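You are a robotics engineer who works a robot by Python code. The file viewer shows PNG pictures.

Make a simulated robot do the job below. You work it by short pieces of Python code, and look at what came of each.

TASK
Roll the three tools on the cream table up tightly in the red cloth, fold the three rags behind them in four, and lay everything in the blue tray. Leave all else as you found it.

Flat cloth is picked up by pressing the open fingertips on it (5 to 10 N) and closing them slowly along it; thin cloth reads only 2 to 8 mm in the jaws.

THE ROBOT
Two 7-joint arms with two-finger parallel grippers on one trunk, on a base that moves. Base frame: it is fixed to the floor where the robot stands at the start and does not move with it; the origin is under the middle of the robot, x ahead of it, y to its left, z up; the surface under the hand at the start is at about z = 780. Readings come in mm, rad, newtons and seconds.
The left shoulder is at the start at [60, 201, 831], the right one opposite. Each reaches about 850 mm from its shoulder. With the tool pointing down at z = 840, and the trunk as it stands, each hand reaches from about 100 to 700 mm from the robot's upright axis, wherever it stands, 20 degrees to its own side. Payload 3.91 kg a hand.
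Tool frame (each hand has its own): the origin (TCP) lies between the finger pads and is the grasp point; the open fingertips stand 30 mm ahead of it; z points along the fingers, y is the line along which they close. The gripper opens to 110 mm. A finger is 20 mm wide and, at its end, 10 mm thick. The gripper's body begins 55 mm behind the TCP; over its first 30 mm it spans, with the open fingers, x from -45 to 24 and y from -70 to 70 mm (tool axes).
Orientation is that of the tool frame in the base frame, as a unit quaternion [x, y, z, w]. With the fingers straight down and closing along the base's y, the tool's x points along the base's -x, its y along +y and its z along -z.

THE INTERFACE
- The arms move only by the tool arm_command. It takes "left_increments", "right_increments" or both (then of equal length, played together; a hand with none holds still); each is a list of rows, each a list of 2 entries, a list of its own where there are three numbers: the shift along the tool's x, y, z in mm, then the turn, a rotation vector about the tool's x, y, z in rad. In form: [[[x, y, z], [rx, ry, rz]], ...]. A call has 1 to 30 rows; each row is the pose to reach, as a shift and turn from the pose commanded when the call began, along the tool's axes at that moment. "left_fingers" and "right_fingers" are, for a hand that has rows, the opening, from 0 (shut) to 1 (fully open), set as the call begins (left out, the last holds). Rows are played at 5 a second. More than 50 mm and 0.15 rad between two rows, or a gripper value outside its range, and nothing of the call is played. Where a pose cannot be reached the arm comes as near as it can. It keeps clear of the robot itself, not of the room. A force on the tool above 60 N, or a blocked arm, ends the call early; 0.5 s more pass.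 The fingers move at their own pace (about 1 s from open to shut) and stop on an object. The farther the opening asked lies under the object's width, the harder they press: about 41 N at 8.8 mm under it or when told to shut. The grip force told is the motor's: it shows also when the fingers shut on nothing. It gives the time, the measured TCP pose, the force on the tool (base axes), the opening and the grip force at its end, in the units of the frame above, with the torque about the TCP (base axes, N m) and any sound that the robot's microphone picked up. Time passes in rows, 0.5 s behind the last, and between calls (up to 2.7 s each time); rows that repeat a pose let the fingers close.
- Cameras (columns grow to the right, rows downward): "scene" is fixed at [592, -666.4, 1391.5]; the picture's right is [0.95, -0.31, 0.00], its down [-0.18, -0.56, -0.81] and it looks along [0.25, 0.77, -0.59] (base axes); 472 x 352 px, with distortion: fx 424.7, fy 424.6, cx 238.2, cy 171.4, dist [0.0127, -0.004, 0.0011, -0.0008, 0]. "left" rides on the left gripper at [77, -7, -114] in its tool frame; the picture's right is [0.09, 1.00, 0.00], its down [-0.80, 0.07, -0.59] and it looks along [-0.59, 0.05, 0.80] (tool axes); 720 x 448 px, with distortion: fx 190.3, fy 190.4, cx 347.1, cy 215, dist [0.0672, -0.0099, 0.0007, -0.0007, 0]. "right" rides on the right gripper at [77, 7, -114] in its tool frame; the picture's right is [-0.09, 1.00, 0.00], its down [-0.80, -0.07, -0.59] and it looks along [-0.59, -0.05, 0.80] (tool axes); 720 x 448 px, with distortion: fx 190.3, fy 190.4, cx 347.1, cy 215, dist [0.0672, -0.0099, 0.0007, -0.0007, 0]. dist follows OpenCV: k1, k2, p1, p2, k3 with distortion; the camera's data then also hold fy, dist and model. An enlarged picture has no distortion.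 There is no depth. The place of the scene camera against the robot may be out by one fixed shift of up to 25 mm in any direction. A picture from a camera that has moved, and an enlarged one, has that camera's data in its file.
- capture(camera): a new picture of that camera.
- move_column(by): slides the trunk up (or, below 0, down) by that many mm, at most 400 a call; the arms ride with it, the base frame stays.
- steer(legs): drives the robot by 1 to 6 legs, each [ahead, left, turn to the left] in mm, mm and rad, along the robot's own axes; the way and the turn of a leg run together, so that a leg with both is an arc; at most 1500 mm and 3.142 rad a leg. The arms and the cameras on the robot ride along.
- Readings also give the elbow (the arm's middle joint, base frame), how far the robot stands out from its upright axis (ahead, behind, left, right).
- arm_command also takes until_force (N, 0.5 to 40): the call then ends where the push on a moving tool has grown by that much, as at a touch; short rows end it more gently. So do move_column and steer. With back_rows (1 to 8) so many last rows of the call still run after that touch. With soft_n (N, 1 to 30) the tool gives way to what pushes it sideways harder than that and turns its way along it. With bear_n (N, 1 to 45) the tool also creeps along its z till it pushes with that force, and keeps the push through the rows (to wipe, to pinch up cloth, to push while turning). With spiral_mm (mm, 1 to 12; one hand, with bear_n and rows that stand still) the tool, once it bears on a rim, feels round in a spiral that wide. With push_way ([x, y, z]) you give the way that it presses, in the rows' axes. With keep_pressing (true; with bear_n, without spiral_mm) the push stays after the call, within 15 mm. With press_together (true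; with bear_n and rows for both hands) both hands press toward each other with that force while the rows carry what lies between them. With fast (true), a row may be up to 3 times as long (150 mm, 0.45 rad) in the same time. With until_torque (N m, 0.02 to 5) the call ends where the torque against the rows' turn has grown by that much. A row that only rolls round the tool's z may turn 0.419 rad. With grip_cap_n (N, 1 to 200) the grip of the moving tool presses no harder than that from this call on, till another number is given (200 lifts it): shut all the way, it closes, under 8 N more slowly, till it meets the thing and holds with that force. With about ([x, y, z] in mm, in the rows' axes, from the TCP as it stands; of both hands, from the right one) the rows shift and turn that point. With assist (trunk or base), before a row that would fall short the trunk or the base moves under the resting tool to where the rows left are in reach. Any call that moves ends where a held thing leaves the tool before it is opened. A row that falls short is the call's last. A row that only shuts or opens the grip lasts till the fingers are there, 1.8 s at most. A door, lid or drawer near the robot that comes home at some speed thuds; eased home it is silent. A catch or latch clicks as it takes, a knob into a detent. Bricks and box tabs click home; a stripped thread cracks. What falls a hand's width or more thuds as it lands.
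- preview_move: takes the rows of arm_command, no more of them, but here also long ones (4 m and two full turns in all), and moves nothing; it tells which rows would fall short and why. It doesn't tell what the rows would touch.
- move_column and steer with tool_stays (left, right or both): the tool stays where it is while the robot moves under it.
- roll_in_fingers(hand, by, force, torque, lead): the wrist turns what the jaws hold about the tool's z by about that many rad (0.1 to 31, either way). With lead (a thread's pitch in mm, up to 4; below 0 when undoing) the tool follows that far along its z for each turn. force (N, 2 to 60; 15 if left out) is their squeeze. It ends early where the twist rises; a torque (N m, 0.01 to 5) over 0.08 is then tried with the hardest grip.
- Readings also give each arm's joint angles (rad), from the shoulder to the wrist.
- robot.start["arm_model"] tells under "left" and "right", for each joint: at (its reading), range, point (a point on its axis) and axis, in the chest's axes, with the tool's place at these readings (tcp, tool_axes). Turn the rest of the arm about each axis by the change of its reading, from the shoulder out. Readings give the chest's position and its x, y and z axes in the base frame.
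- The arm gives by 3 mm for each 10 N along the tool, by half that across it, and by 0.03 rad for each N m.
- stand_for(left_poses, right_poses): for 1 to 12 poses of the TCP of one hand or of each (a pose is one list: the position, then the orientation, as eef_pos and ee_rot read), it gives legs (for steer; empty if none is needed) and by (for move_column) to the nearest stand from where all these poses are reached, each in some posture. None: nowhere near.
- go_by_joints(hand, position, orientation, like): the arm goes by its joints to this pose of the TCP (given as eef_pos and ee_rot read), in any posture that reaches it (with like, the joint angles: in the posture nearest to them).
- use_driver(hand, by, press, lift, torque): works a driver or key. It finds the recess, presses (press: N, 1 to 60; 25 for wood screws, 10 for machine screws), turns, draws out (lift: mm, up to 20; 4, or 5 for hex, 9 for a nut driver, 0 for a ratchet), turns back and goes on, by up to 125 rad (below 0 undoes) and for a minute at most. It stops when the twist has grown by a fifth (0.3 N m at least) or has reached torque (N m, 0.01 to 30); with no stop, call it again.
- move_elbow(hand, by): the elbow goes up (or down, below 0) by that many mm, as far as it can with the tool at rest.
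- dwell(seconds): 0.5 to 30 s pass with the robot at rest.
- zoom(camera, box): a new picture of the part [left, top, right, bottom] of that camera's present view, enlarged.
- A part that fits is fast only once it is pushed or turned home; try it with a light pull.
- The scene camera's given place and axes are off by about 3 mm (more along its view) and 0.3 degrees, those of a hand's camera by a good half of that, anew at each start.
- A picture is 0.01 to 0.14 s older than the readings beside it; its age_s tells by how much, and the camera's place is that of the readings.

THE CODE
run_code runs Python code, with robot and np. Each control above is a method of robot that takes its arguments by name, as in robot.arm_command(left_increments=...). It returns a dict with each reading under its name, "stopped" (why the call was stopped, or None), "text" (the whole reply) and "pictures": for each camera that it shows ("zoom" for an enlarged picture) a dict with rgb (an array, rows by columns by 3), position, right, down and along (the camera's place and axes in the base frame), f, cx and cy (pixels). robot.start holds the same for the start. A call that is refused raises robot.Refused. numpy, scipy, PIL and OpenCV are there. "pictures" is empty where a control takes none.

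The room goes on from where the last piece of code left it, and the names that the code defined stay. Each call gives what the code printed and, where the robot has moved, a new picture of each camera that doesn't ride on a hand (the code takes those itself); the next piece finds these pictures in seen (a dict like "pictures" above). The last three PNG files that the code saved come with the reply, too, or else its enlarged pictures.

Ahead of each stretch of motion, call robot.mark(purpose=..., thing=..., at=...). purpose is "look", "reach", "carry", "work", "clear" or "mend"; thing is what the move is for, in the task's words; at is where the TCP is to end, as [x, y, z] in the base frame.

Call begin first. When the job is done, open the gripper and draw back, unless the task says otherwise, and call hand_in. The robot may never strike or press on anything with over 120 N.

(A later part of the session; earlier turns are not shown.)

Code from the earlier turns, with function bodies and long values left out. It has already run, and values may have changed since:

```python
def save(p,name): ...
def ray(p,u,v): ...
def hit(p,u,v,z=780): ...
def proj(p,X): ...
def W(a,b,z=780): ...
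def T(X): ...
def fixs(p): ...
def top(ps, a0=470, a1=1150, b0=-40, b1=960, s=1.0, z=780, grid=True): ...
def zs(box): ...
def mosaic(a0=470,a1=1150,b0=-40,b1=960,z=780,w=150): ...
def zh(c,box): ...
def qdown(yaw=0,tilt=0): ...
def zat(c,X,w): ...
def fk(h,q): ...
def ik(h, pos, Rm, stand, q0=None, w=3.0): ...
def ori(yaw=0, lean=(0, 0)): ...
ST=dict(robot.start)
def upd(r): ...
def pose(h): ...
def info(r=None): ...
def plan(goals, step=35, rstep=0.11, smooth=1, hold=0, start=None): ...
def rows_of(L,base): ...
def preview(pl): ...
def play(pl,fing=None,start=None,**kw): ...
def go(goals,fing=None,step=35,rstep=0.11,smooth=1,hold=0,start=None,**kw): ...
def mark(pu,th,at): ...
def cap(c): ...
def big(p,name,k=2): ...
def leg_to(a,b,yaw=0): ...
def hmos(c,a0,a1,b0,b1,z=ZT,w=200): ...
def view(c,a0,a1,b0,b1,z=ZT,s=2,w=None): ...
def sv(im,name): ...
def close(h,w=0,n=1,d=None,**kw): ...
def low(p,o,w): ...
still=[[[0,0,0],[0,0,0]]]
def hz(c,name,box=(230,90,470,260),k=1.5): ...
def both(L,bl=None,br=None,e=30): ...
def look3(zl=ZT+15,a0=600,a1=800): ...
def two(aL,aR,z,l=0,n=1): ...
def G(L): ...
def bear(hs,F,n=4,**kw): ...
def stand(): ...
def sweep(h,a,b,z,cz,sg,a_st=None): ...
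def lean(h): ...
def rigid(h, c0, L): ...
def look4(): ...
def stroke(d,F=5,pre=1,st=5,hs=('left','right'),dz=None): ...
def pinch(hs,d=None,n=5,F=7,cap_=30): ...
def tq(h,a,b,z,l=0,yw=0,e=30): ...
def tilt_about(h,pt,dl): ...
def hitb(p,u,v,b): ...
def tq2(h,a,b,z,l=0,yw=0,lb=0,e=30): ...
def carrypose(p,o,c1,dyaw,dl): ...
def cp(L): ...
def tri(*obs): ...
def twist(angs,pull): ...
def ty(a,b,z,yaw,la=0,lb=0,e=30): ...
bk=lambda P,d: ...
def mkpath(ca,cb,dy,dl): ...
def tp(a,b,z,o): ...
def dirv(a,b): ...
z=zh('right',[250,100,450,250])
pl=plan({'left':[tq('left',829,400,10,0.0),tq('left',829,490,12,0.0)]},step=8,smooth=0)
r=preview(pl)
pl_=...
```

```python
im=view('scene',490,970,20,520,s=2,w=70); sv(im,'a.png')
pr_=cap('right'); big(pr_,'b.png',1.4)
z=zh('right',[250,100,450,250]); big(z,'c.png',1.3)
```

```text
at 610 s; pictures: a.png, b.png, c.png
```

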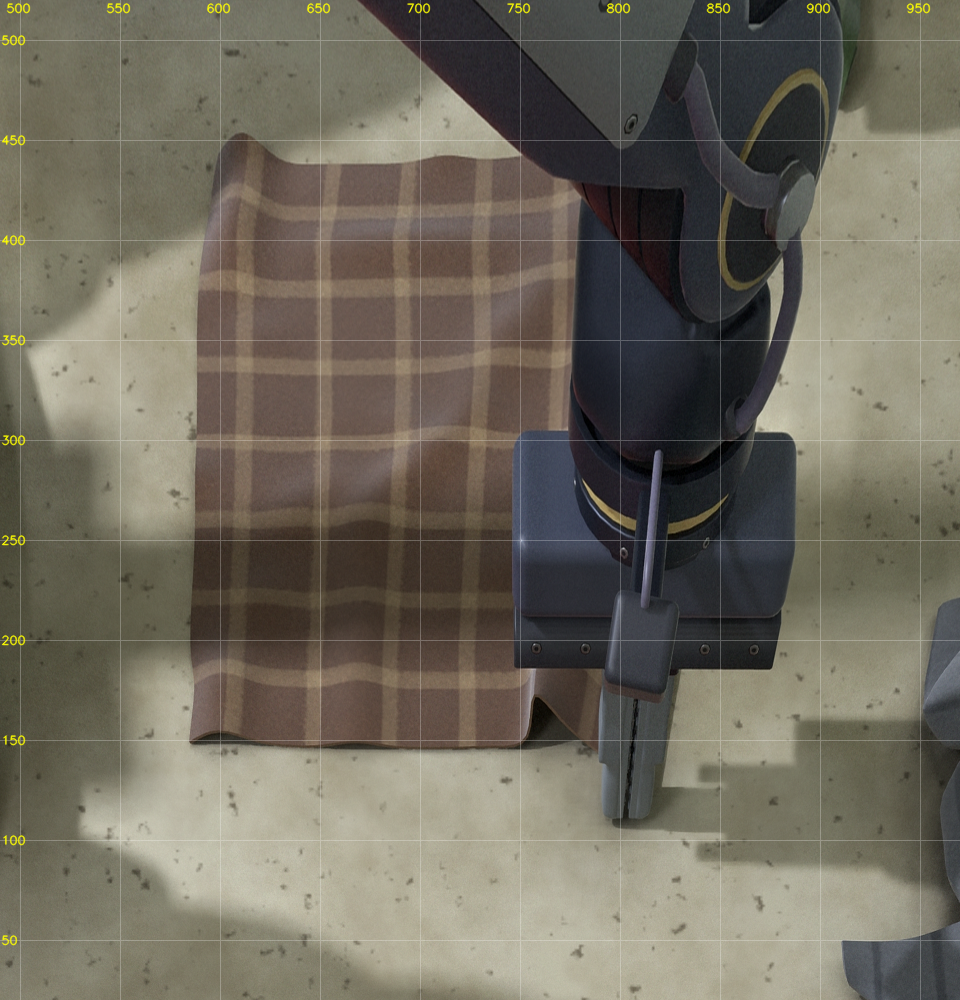

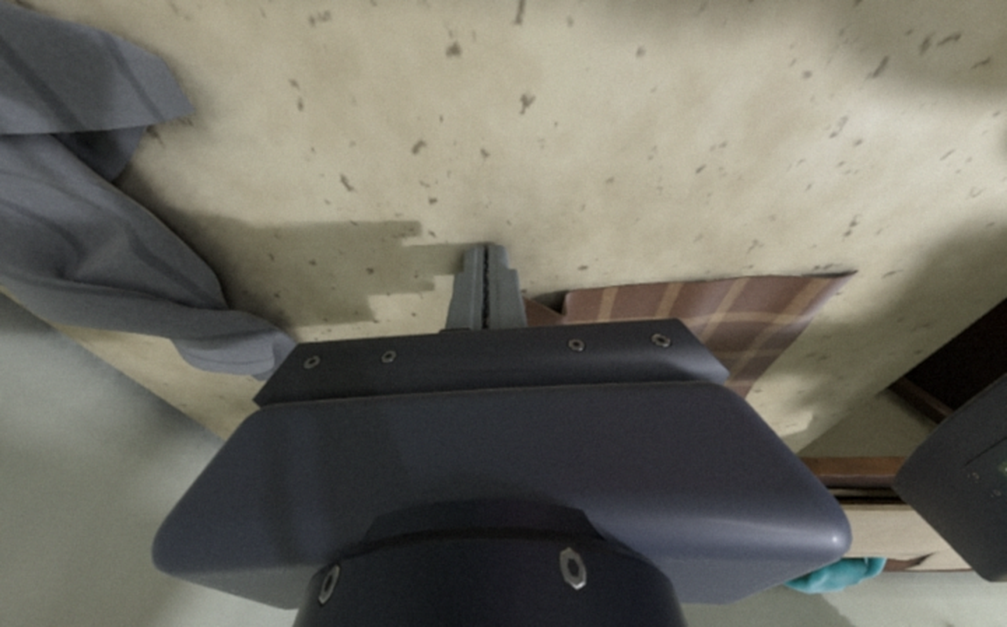

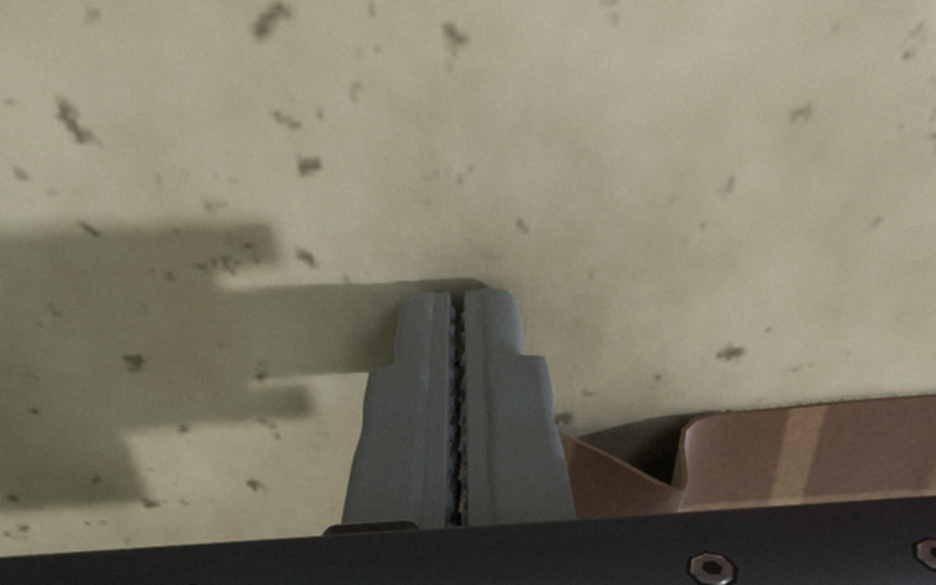

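```python
import os,glob
fs=sorted(glob.glob('*.png')); print(len(fs),os.getcwd()); print(fs[:40])
print(sorted(set(f.split('.')[-1] for f in os.listdir('.'))))
from PIL import Image as I_
m=I_.open(fs[5]); print(m.info.keys())
```

```text
25 /workdir/runs/start0
['a.png', 'b.png', 'c.png', 'f.png', 'floor.png', 'full.png', 'l.png', 'left.png', 'left0.png', 'lev.png', 'r.png', 'right.png', 'right0.png', 's.png', 's2.png', 'scene0.png', 't.png', 't0.png', 'top.png', 'top2.png', 'v.png', 'z.png', 'z0.png', 'z1.png', 'z2.png']
['json', 'link', 'mark', 'new', 'pics', 'png', 'shown', 'txt']
dict_keys([])
at 610 s; pictures: none, as the robot has not moved
```

View /workdir/runs/start0/top.png

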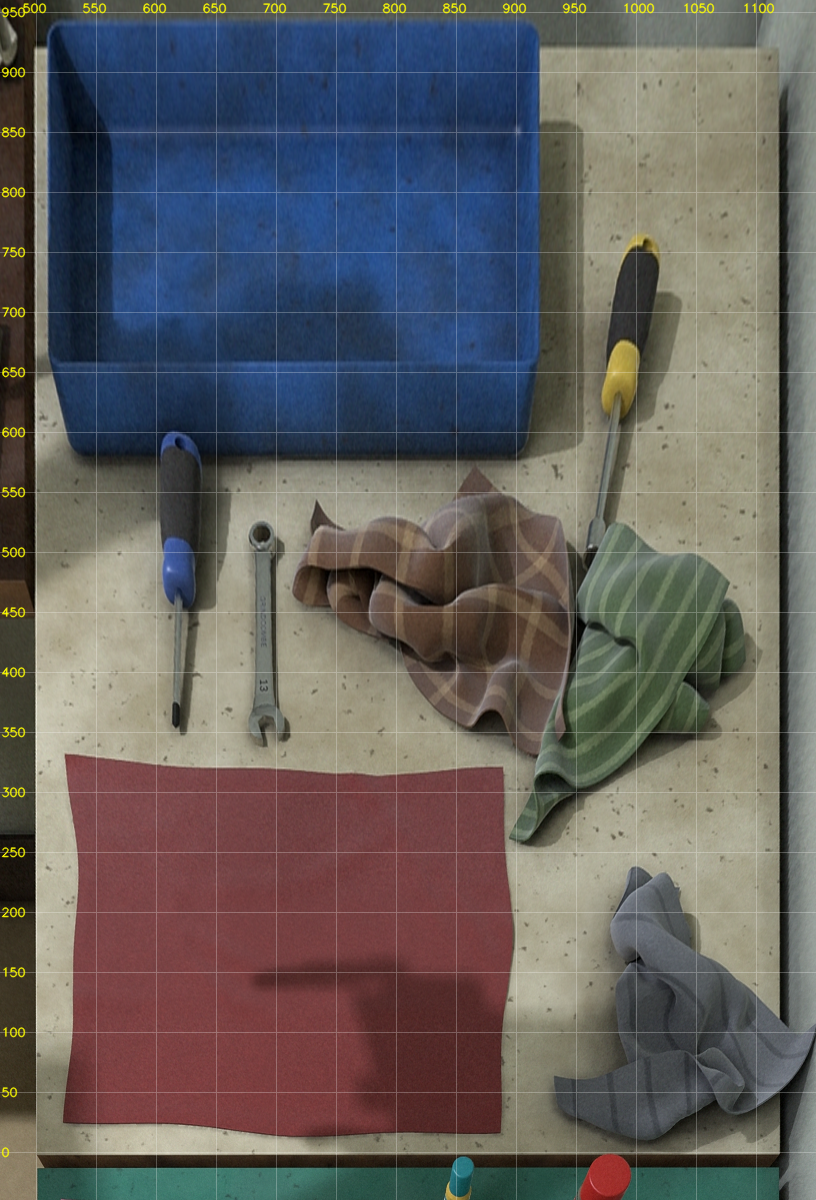

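View /workdir/runs/start0/top2.png

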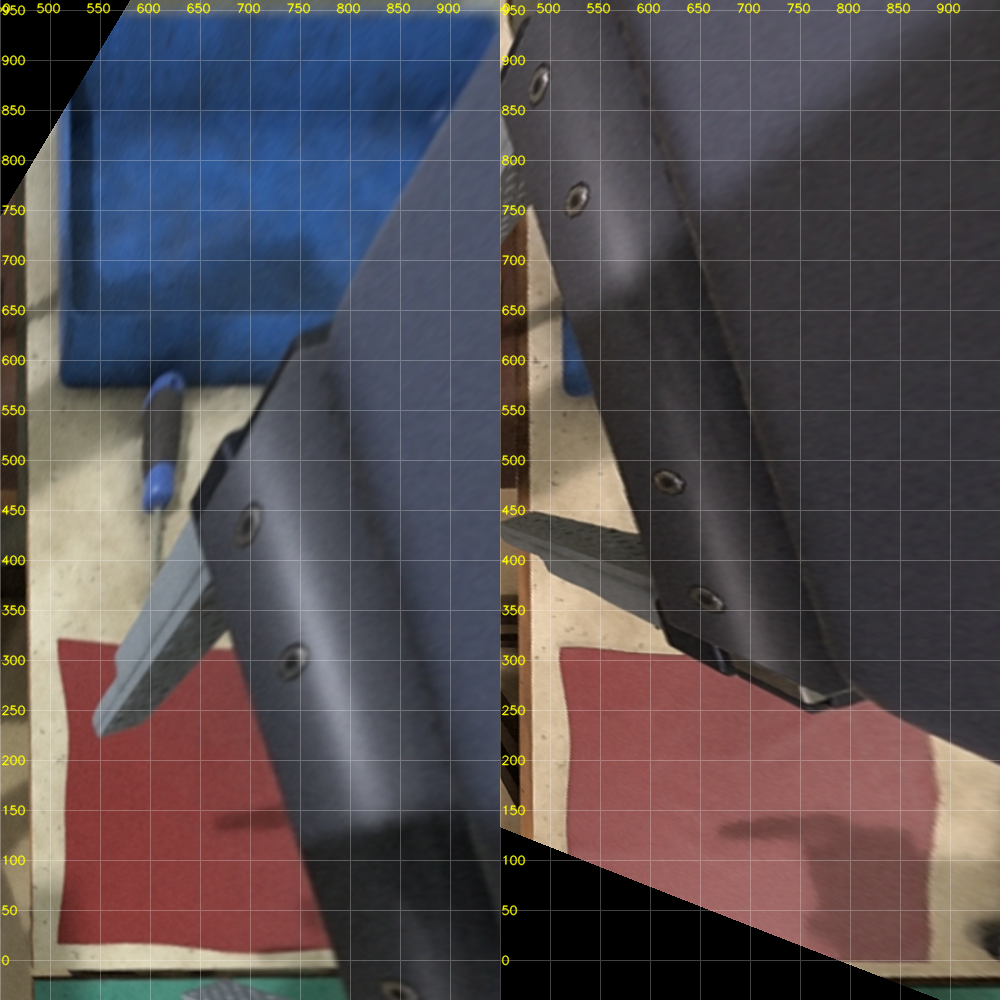

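```python
import time
mark('mend','brown rag: draw its corner out of the green rag',ty(780,75,10,0.3)[0])
pl=plan({'right':[ty(790,122,8,0.9),ty(775,124,10,0.3),ty(765,70,12,0.3)]},step=7,rstep=0.11,smooth=0); r=preview(pl)
if 'every row' in r['text']:
    play(pl,until_force=24); info()
    im=view('scene',490,970,20,520,s=2,w=70); sv(im,'a.png')
    pl_=cap('left'); big(pl_,'b.png',1.4)
```

```text
preview: every row is in reach
STOPPED stopped in row 21 (right hand): the force on the tool changed by as much as was asked; the commanded pose now lies on the row's line, as far along as the tool got
["right joints allow a turn about the tool's z of: [4.014, -3.665]", 'stops so far: 1', "stopped in row 21 (right hand): the force on the tool changed by as much as was asked; the commanded pose now lies on the row's line, as far along as the tool got"]
t=615.4 stop=stopped in row 21 (right hand): the force on the tool changed by as much as was asked; the commanded pose now lies on the row's line, as far along as the tool got
 left: [827.1 460.5 822.2] z[-0.01 -0.08 -1.  ] x[ 0.03  1.   -0.08] F[ -1.5 -14.9   0.6] w=4.6 g=41.2 q=[ 0.15  0.99  0.24  1.28 -0.58  0.98 -1.38]
 right: [769.   96.7 825.3] z[ 0.01  0.04 -1.  ] x[-0.94 -0.33 -0.03] F[ 0.1 11.3 -2.3] w=1.1 g=41.1 q=[-0.13  0.78 -0.1   1.76 -0.41  0.64  0.18]
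at 615 s; pictures: scene, a.png, b.png
```

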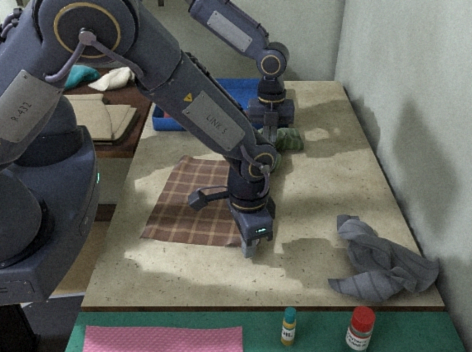

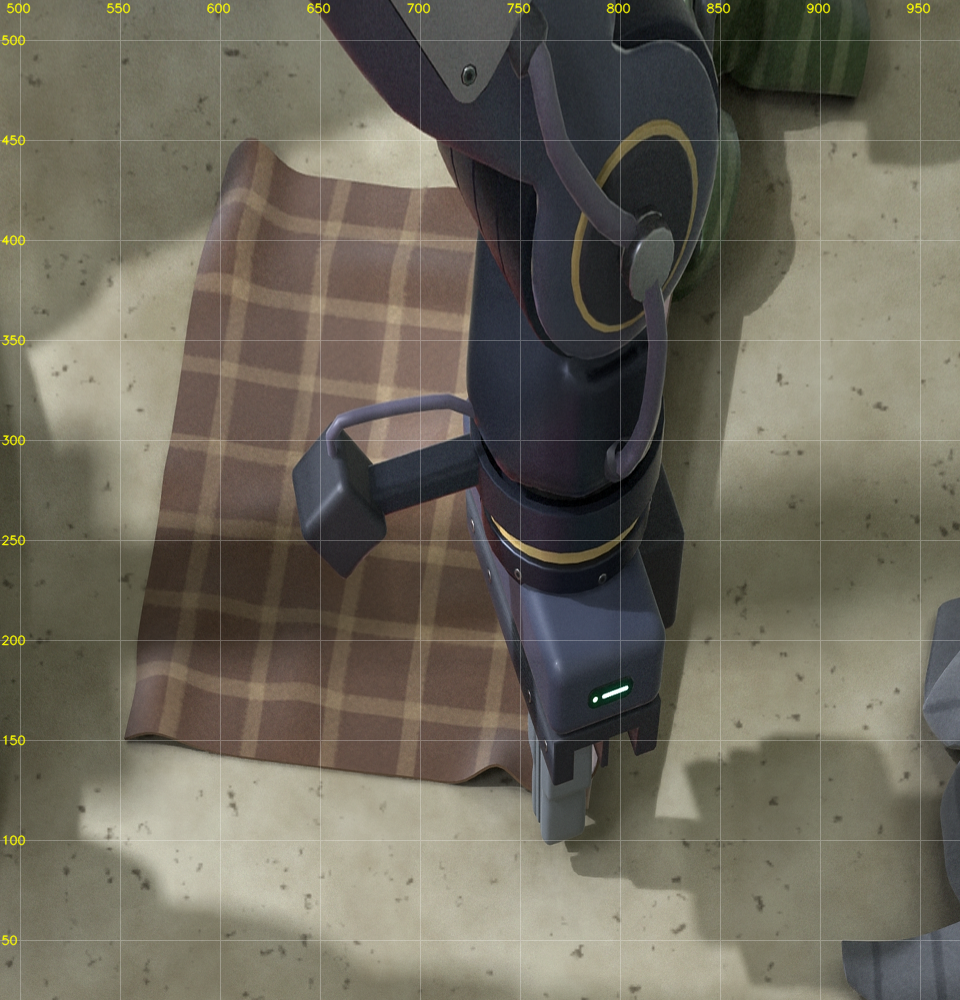

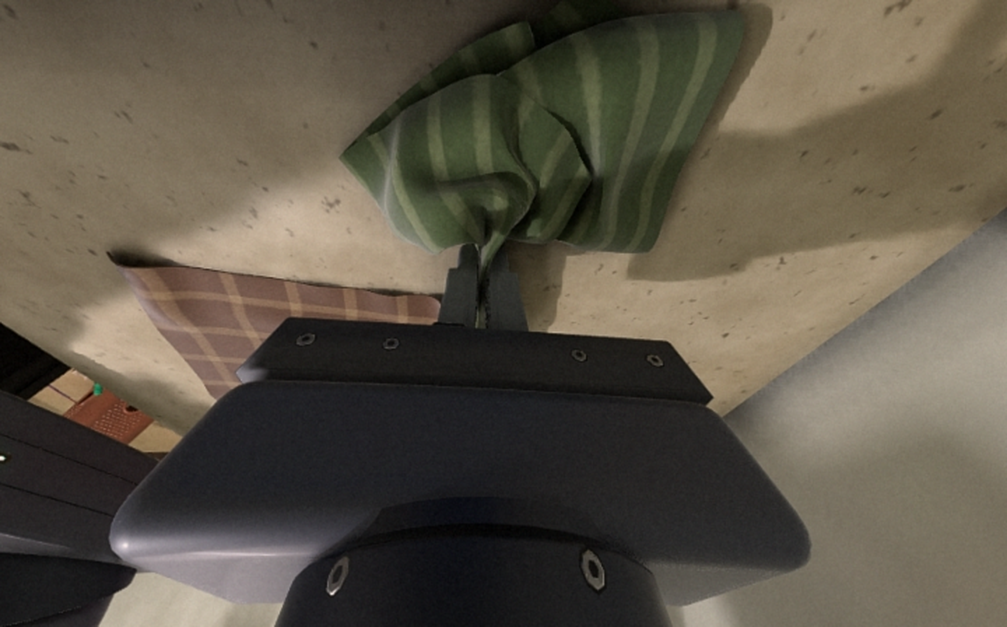

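```python
pl=plan({'left':[ty(827,452,22,-0.2)]},step=7,rstep=0.12,smooth=0); r=preview(pl)
if 'every row' in r['text']:
    play(pl,until_force=30); info()
    pl_=cap('left'); big(pl_,'b.png',1.4)
    uv=proj(pl_,W(812,400,800)); print(uv)
    zL=zh('left',[uv[0]-80,uv[1]-50,uv[0]+80,uv[1]+50]); big(zL,'c.png',1.6)
```

```text
preview: every row is in reach
["left joints allow a turn about the tool's z of: [3.316, -3.84]", 'stops so far: 1']
t=618.2 stop=None
 left: [827.3 448.7 831.4] z[-0. -0. -1.] x[-0.98  0.22  0.  ] F[ -4.1 -19.1  -0.3] w=7.1 g=40.5 q=[-0.1   0.97 -0.1   1.3  -0.34  0.92 -0.09]
 right: [770.5  98.8 825.4] z[ 0.02  0.05 -1.  ] x[-0.94 -0.33 -0.03] F[ 2.5 15.8 -1.8] w=1.1 g=41.1 q=[-0.13  0.79 -0.09  1.76 -0.41  0.64  0.18]
[286.78712266 176.47919858]
at 618 s; pictures: scene, b.png, c.png
```

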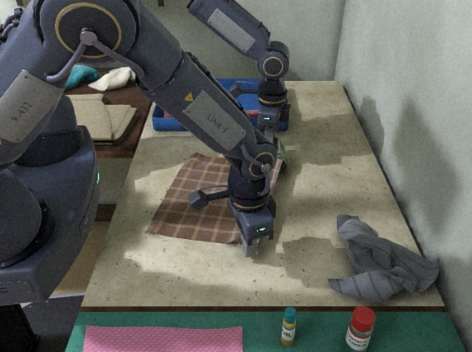

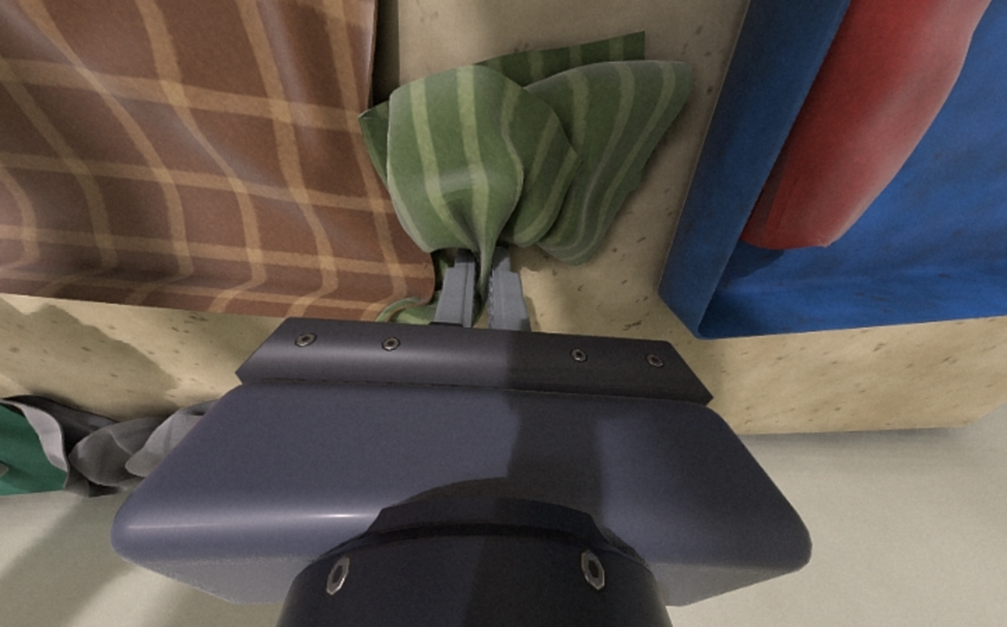

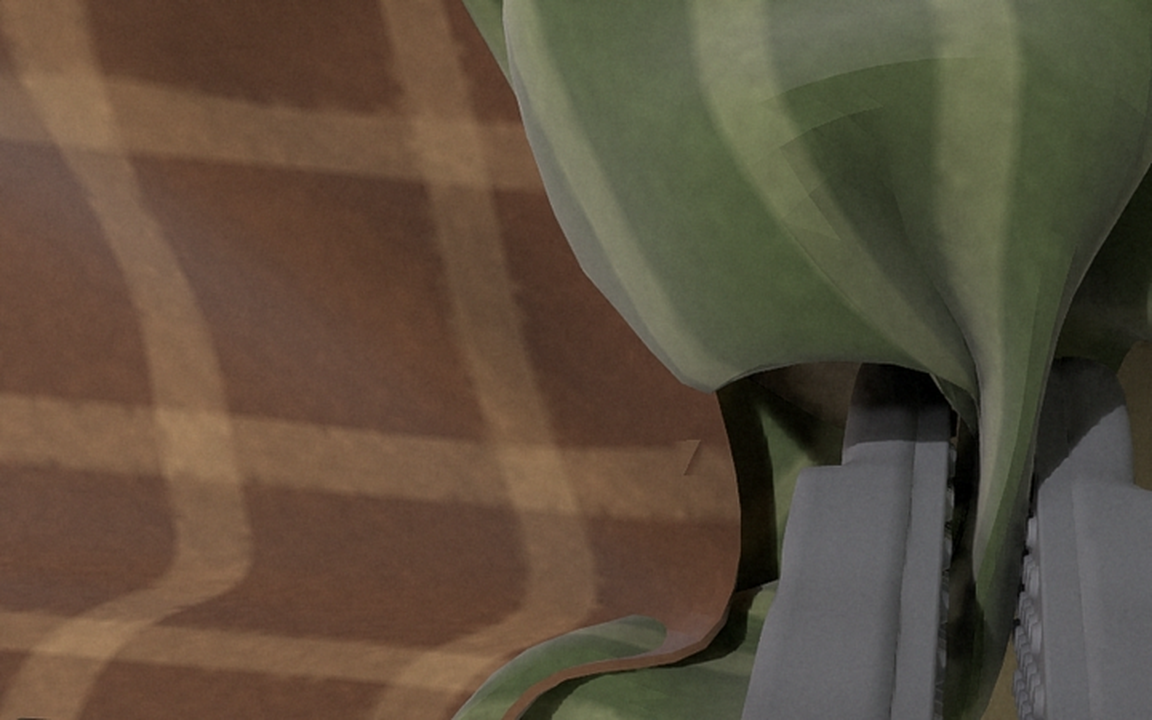

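```python
t0=time.time()
mark('look','snag between the brown and green rag',ty(770,98,16,0.3,0.45)[0])
pl=plan({'right':[ty(770,97,16,0.3,0.45)]},step=10,rstep=0.12,smooth=0); r=preview(pl)
if 'every row' in r['text']:
    play(pl); info(); print(time.time()-t0)
    p=cap('scene'); uv=proj(p,W(815,410,800)); print(uv)
    zS=zs([uv[0]-18,uv[1]-14,uv[0]+18,uv[1]+13]); big(zS,'a.png',2)
    zS2=zs([uv[0]-45,uv[1]-34,uv[0]+45,uv[1]+33]); big(zS2,'b.png',2)
```

```text
preview: every row is in reach
["right joints allow a turn about the tool's z of: [4.538, -4.887]", 'stops so far: 1']
t=619.4 stop=None
 left: [826.7 448.8 831.5] z[-0. -0. -1.] x[-0.98  0.22  0.  ] F[ -4.2 -20.   -0.2] w=7.3 g=40.8 q=[-0.1   0.97 -0.1   1.3  -0.34  0.92 -0.09]
 right: [757.8  99.1 823.4] z[ 0.44  0.01 -0.9 ] x[-0.85 -0.31 -0.42] F[ 3.4 18.3 -1.6] w=1.1 g=40.7 q=[-0.7   0.9  -0.72  2.1  -0.59 -0.11  0.62]
4.350109100341797
[264.636676   157.95043906]
at 620 s; pictures: scene, a.png, b.png
```

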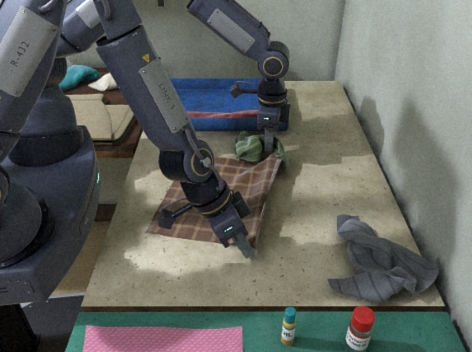

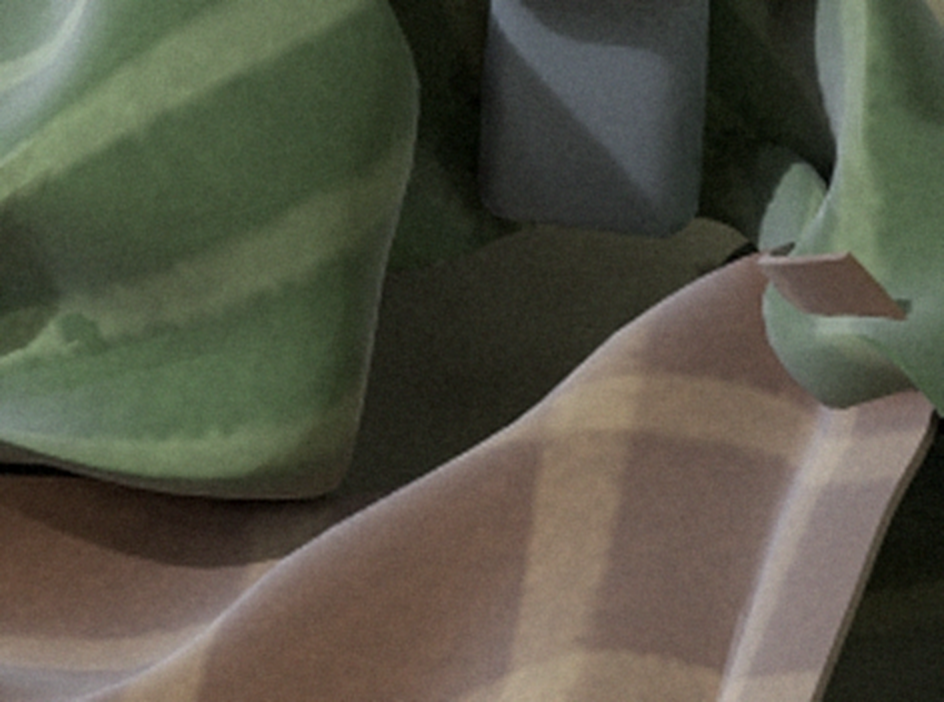

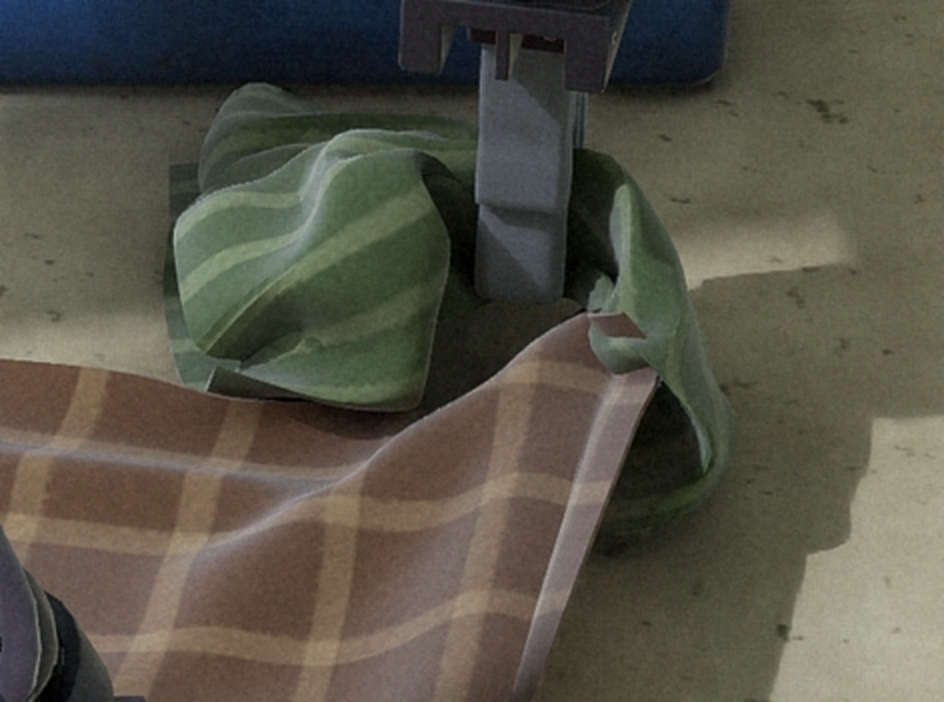

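```python
def prv(goals,step=150,rstep=0.45):
    pl=plan(goals,step=step,rstep=rstep,smooth=0); print(len(next(iter(pl.values()))),end=' '); return preview(pl)
for (ra,rb,rz,rl,la_,lb_,lz,ll) in [(590,770,140,0.75,735,825,80,0.3),(590,710,75,0.5,735,770,40,0.3),(590,645,10,0.25,735,700,10,0.2),(590,735,140,0.6,735,790,80,0.1)]:
    g={'right':[ty(620,330,200,0,0,0.2),ty(600,560,220,0,0,0.5),ty(ra,rb,rz,0,0,rl)],'left':[ty(790,480,150,-2.0),ty(745,640,160,-3.05,0,0.2),ty(la_,lb_,lz,-3.05,0,ll)]}
    prv(g)
print({k:v for k,v in ST.items() if 'stand' in k or 'chest' in k or 'trunk' in k or 'robot' in k})
```

```text
9 preview: left hand would fall short: row 9 (row 9: joint 7 at its end (1 is at the shoulder); short by 47.0 mm and 0.017 rad; another posture of the arm reaches the last pose; with assist the robot looks for a place from which the rows are in reach)
9 preview: every row is in reach
9 preview: every row is in reach
9 preview: left hand would fall short: row 9 (row 9: joint 7 at its end (1 is at the shoulder); short by 51.0 mm and 0.035 rad; another posture of the arm reaches the last pose; with assist the robot looks for a place from which the rows are in reach)
{'trunk travel left (down, up)': [-484.0, 106.0], 'robot x, y, heading': [321.5, 107.3, -0.195], 'stands out': [630.0, 290.0, 300.0, 300.0], 'chest position': [324.0, 108.0, 1040.3], 'chest axes': [[0.9818, -0.1898, -0.0023], [0.1898, 0.9818, -0.0008], [0.0024, 0.0003, 1.0]]}
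at 620 s; pictures: scene
```

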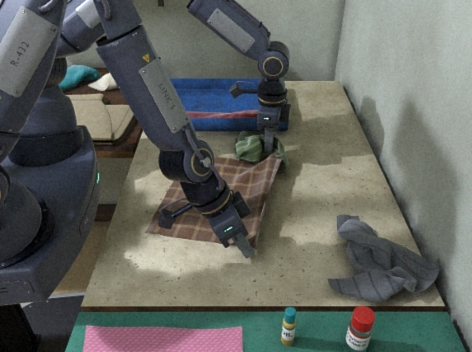

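```python
mark('clear','brown and green rag',ty(790,120,50,0.9,0.1)[0])
pl=plan({'left':[ty(827,446,20,-1.0),ty(827,445,8,-1.75)],'right':[ty(780,118,12,0.55,0.25),ty(790,128,8,0.8,0.05)]},step=20,rstep=0.14,smooth=0); r=preview(pl)
if 'every row' in r['text']:
    play(pl)
    go({'left':[ty(827,445,9,-1.75),ty(827,445,16,-1.75),ty(826,445,75,-1.75)],'right':[ty(790,127,9,0.8,0.05),ty(790,126,14,0.8,0.05),ty(786,122,55,0.9,0.05)]},fing={'left':40,'right':30},step=18,smooth=0); info()
    im=view('scene',490,970,60,560,s=2,w=70); sv(im,'a.png')
    pl_=cap('left'); big(pl_,'b.png',1.4)
```

```text
preview: every row is in reach
["left joints allow a turn about the tool's z of: [1.745, -5.236]", "right joints allow a turn about the tool's z of: [4.363, -3.316]", 'stops so far: 1']
["left joints allow a turn about the tool's z of: [1.745, -5.411]", "right joints allow a turn about the tool's z of: [4.363, -3.142]", 'stops so far: 1']
t=624.3 stop=None
 left: [826.4 444.9 884.9] z[-0. -0. -1.] x[ 0.18  0.98 -0.  ] F[ 0.2  0.1 -0.1] w=40.3 g=0.0 q=[ 0.06  0.89  0.24  1.29 -0.61  1.1  -1.46]
 right: [784.  121.9 864.3] z[ 0.05 -0.   -1.  ] x[-0.62 -0.78 -0.03] F[-0.8 -1.7 -1.1] w=29.8 g=0.0 q=[-0.12  0.75  0.06  1.7  -0.58  0.79 -0.19]
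at 624 s; pictures: scene, a.png, b.png
```

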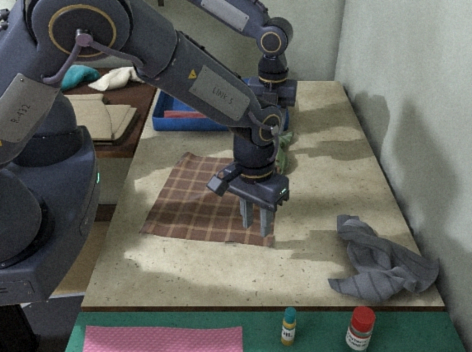

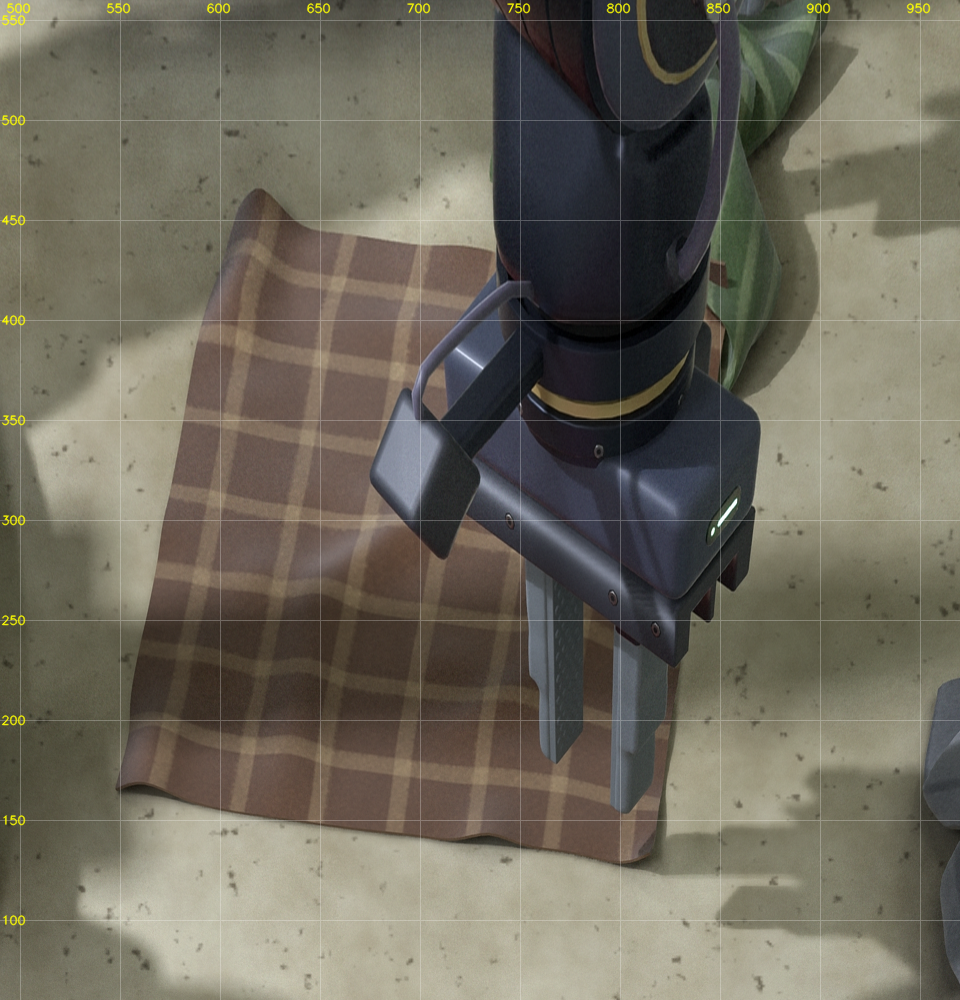

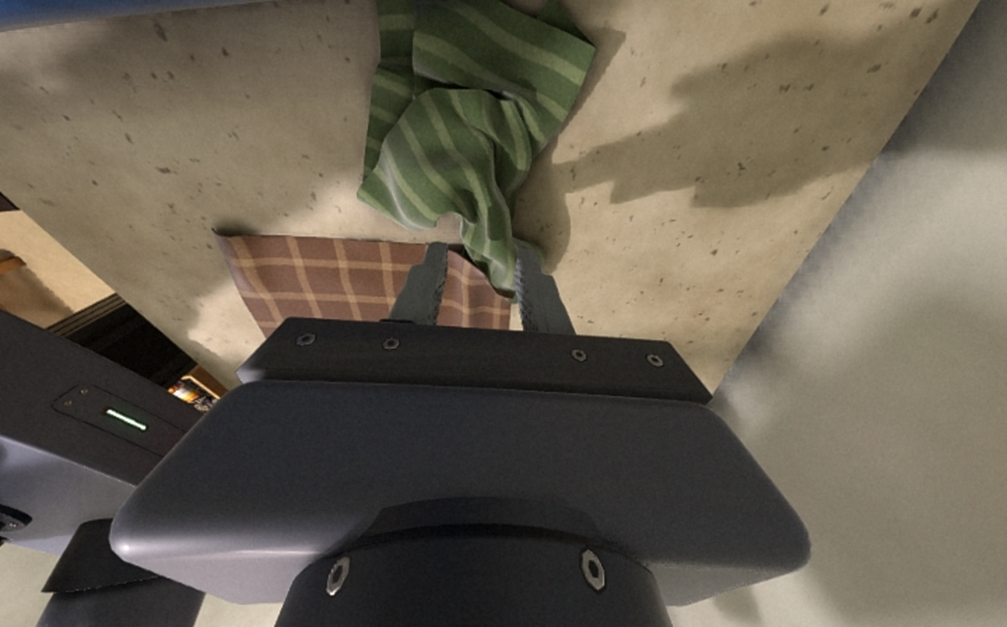

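```python
yw=-0.19
mark('reach','near corners of the brown rag',tq('right',569,177,5,0,yw)[0])
pl=plan({'left':[tq('left',720,440,90,0,yw),tq('left',620,428,45,0,yw)],'right':[ty(680,150,70,1.2),tq('right',569,177,45,0,yw)]},step=36); r=preview(pl)
if 'every row' in r['text']:
    play(pl,fing={'left':46,'right':46}); info()
    im=view('scene',520,970,100,560,s=2,w=70); sv(im,'a.png')
    im=view('left',560,680,380,500,s=6); sv(im,'b.png')
    im=view('right',510,630,120,240,s=6); sv(im,'c.png')
```

```text
preview: every row is in reach
["left joints allow a turn about the tool's z of: [2.094, -5.76]", "right joints allow a turn about the tool's z of: [4.887, -3.491]", 'stops so far: 1']
t=626.8 stop=None
 left: [619.9 427.4 854.5] z[ 0. -0. -1.] x[ 0.18  0.98 -0.  ] F[-0.1  0.1  0. ] w=46.4 g=0.1 q=[ 0.04  0.53  0.15  2.15 -0.76  0.64 -1.13]
 right: [568.3 176.  854.4] z[ 0.   -0.01 -1.  ] x[-0.19 -0.98  0.01] F[ 0.  -0.7 -0.1] w=45.8 g=0.0 q=[-0.46  0.63  0.11  2.29 -0.77  0.55  0.01]
at 627 s; pictures: scene, a.png, b.png, c.png
```

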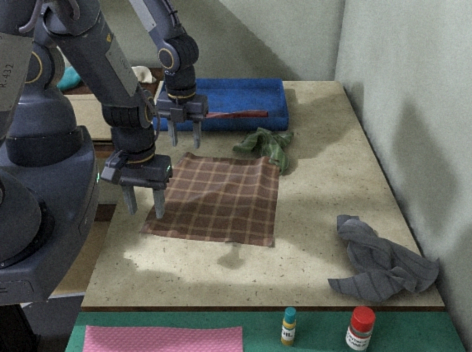

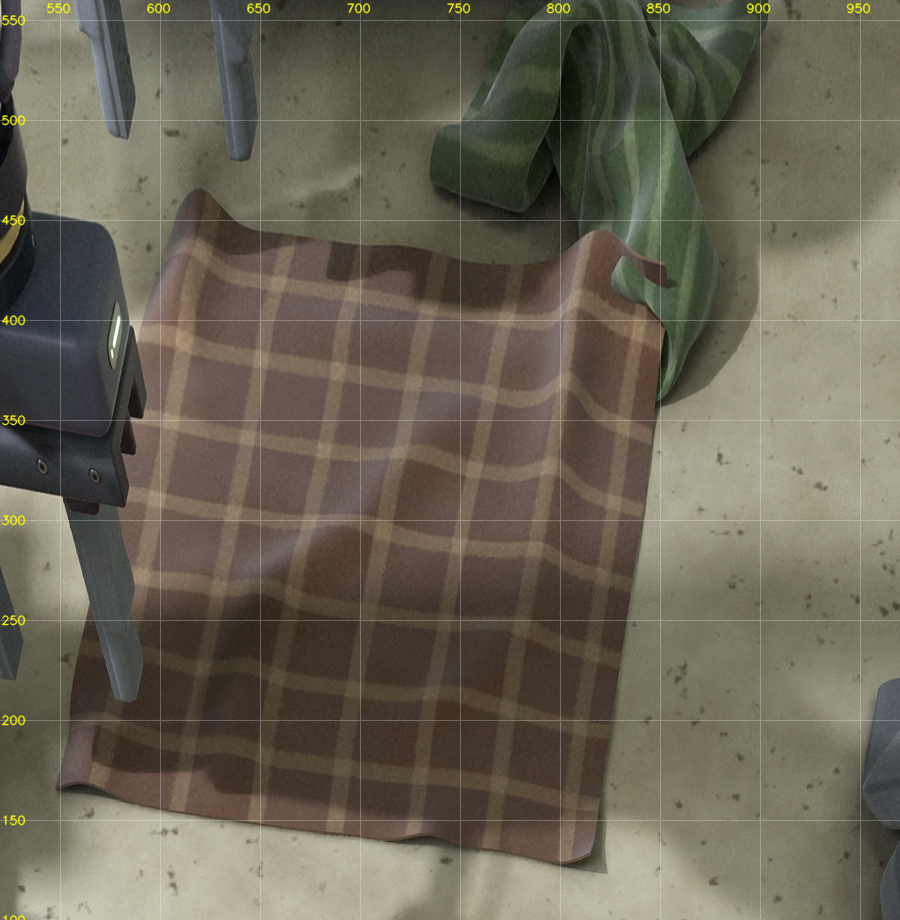

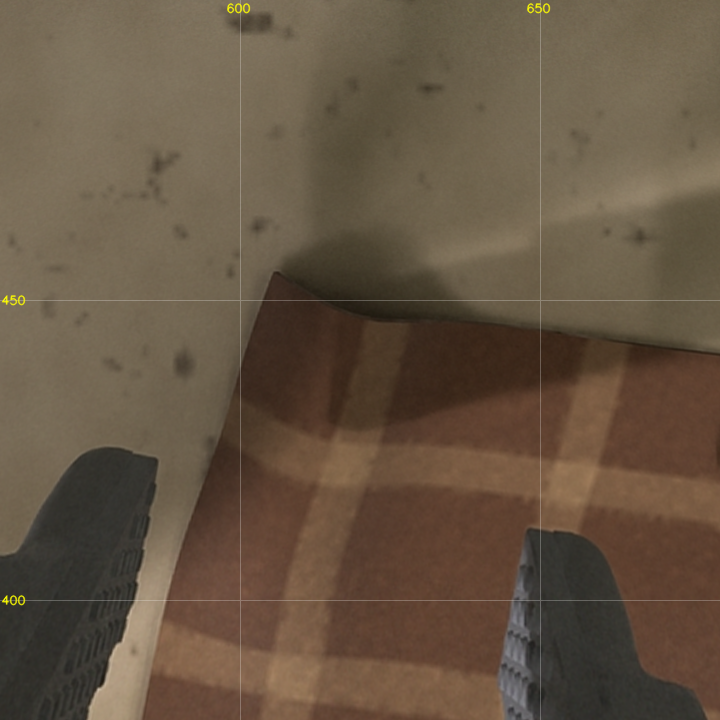

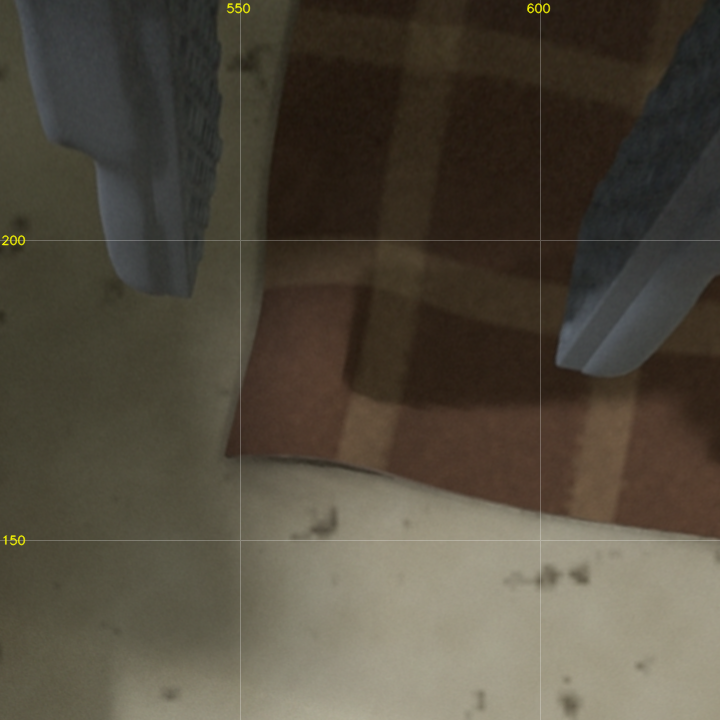

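```python
def pinch2(hs,F=7):
    bear(hs,F,n=4)
    upd(robot.arm_command(**{h+'_increments':still*2 for h in hs},**{h+'_fingers':30/110 for h in hs},bear_n=F,grip_cap_n=30))
    pinch(hs,n=5,F=F,cap_=30)
pl=plan({'left':[tq('left',620,434,4,0,-0.22)],'right':[tq('right',568,177,4,0,yw)]},step=20); r=preview(pl)
if 'every row' in r['text']:
    play(pl); pinch2(['left','right']); info()
    z=zh('left',[250,100,450,250]); big(z,'b.png',1.2)
    z=zh('right',[250,100,450,250]); big(z,'c.png',1.2)
```

```text
preview: every row is in reach
["left joints allow a turn about the tool's z of: [2.094, -5.934]", "right joints allow a turn about the tool's z of: [4.887, -3.491]", 'stops so far: 1']
t=633.4 stop=None
 left: [619.5 433.8 811.4] z[ 0.01  0.   -1.  ] x[0.22 0.98 0.  ] F[-0.5  0.2  7.4] w=2.5 g=25.3 q=[ 0.04  0.65  0.06  2.15 -0.89  0.51 -1.08]
 right: [568.2 177.8 811.6] z[-0.    0.01 -1.  ] x[-0.19 -0.98 -0.01] F[-0.3 -0.2  7.8] w=2.5 g=23.5 q=[-0.51  0.78 -0.01  2.29 -0.89  0.38  0.12]
at 633 s; pictures: scene, b.png, c.png
```

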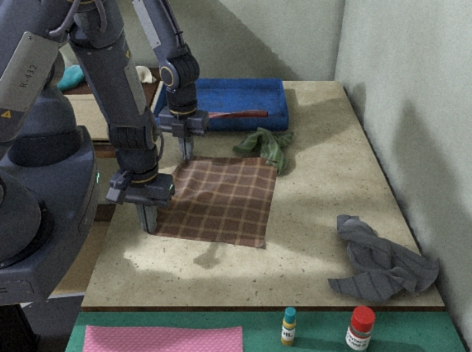

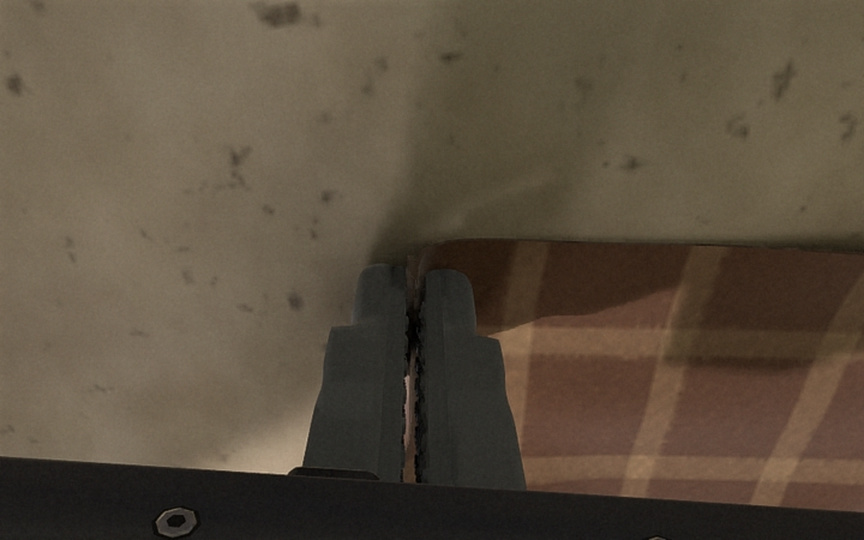

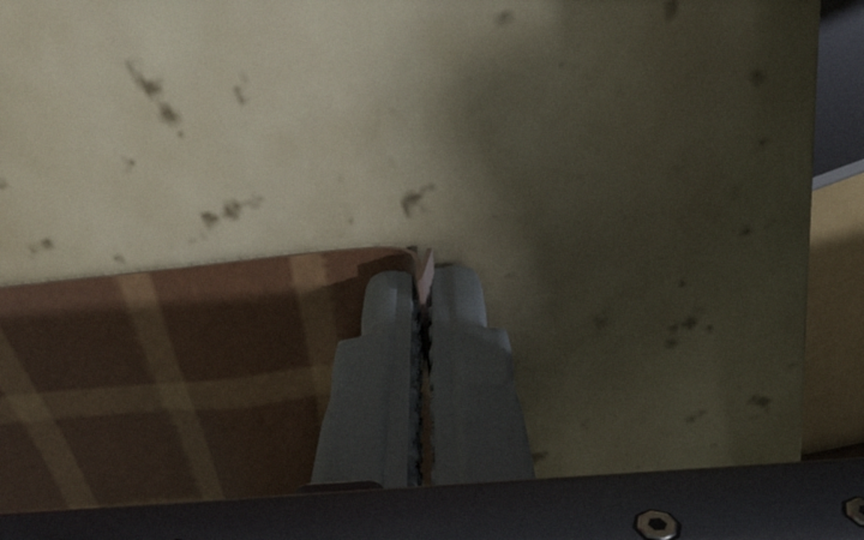

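```python
g={'left':[tq('left',598,432,35,0,-0.14),tq('left',565,428,90,0,-0.04),tq('left',555,426,145,-0.05,0)],'right':[tq('right',562,173,35,0,-0.13),tq('right',555,167,90,0,-0.04),tq('right',555,165,145,-0.05,0)]}
mark('work','brown rag: first fold',tq('right',690,165,8,-0.4)[0])
pl=plan(g,step=22); r=preview(pl)
if 'every row' in r['text']:
    play(pl); info()
    im=view('scene',520,970,100,560,s=2,w=70); sv(im,'a.png')
    im=view('left',540,940,300,600,s=2.5); sv(im,'b.png')
    im=view('right',540,940,50,350,s=2.5); sv(im,'c.png')
```

```text
preview: every row is in reach
["left joints allow a turn about the tool's z of: [1.92, -4.189]", "right joints allow a turn about the tool's z of: [4.363, -3.316]", 'stops so far: 1']
t=635.9 stop=None
 left: [557.4 426.1 953.1] z[-0.05 -0.   -1.  ] x[ 0.  1. -0.] F[-0.1 -0.  -0.2] w=2.5 g=24.0 q=[ 0.02  0.16  0.24  2.24 -0.46  0.94 -1.16]
 right: [556.7 165.3 953.3] z[-0.05 -0.   -1.  ] x[-0. -1.  0.] F[-0.1 -0.4 -0.1] w=2.5 g=23.3 q=[-0.31  0.32  0.36  2.23 -0.44  0.92 -0.44]
at 636 s; pictures: scene, a.png, b.png, c.png
```

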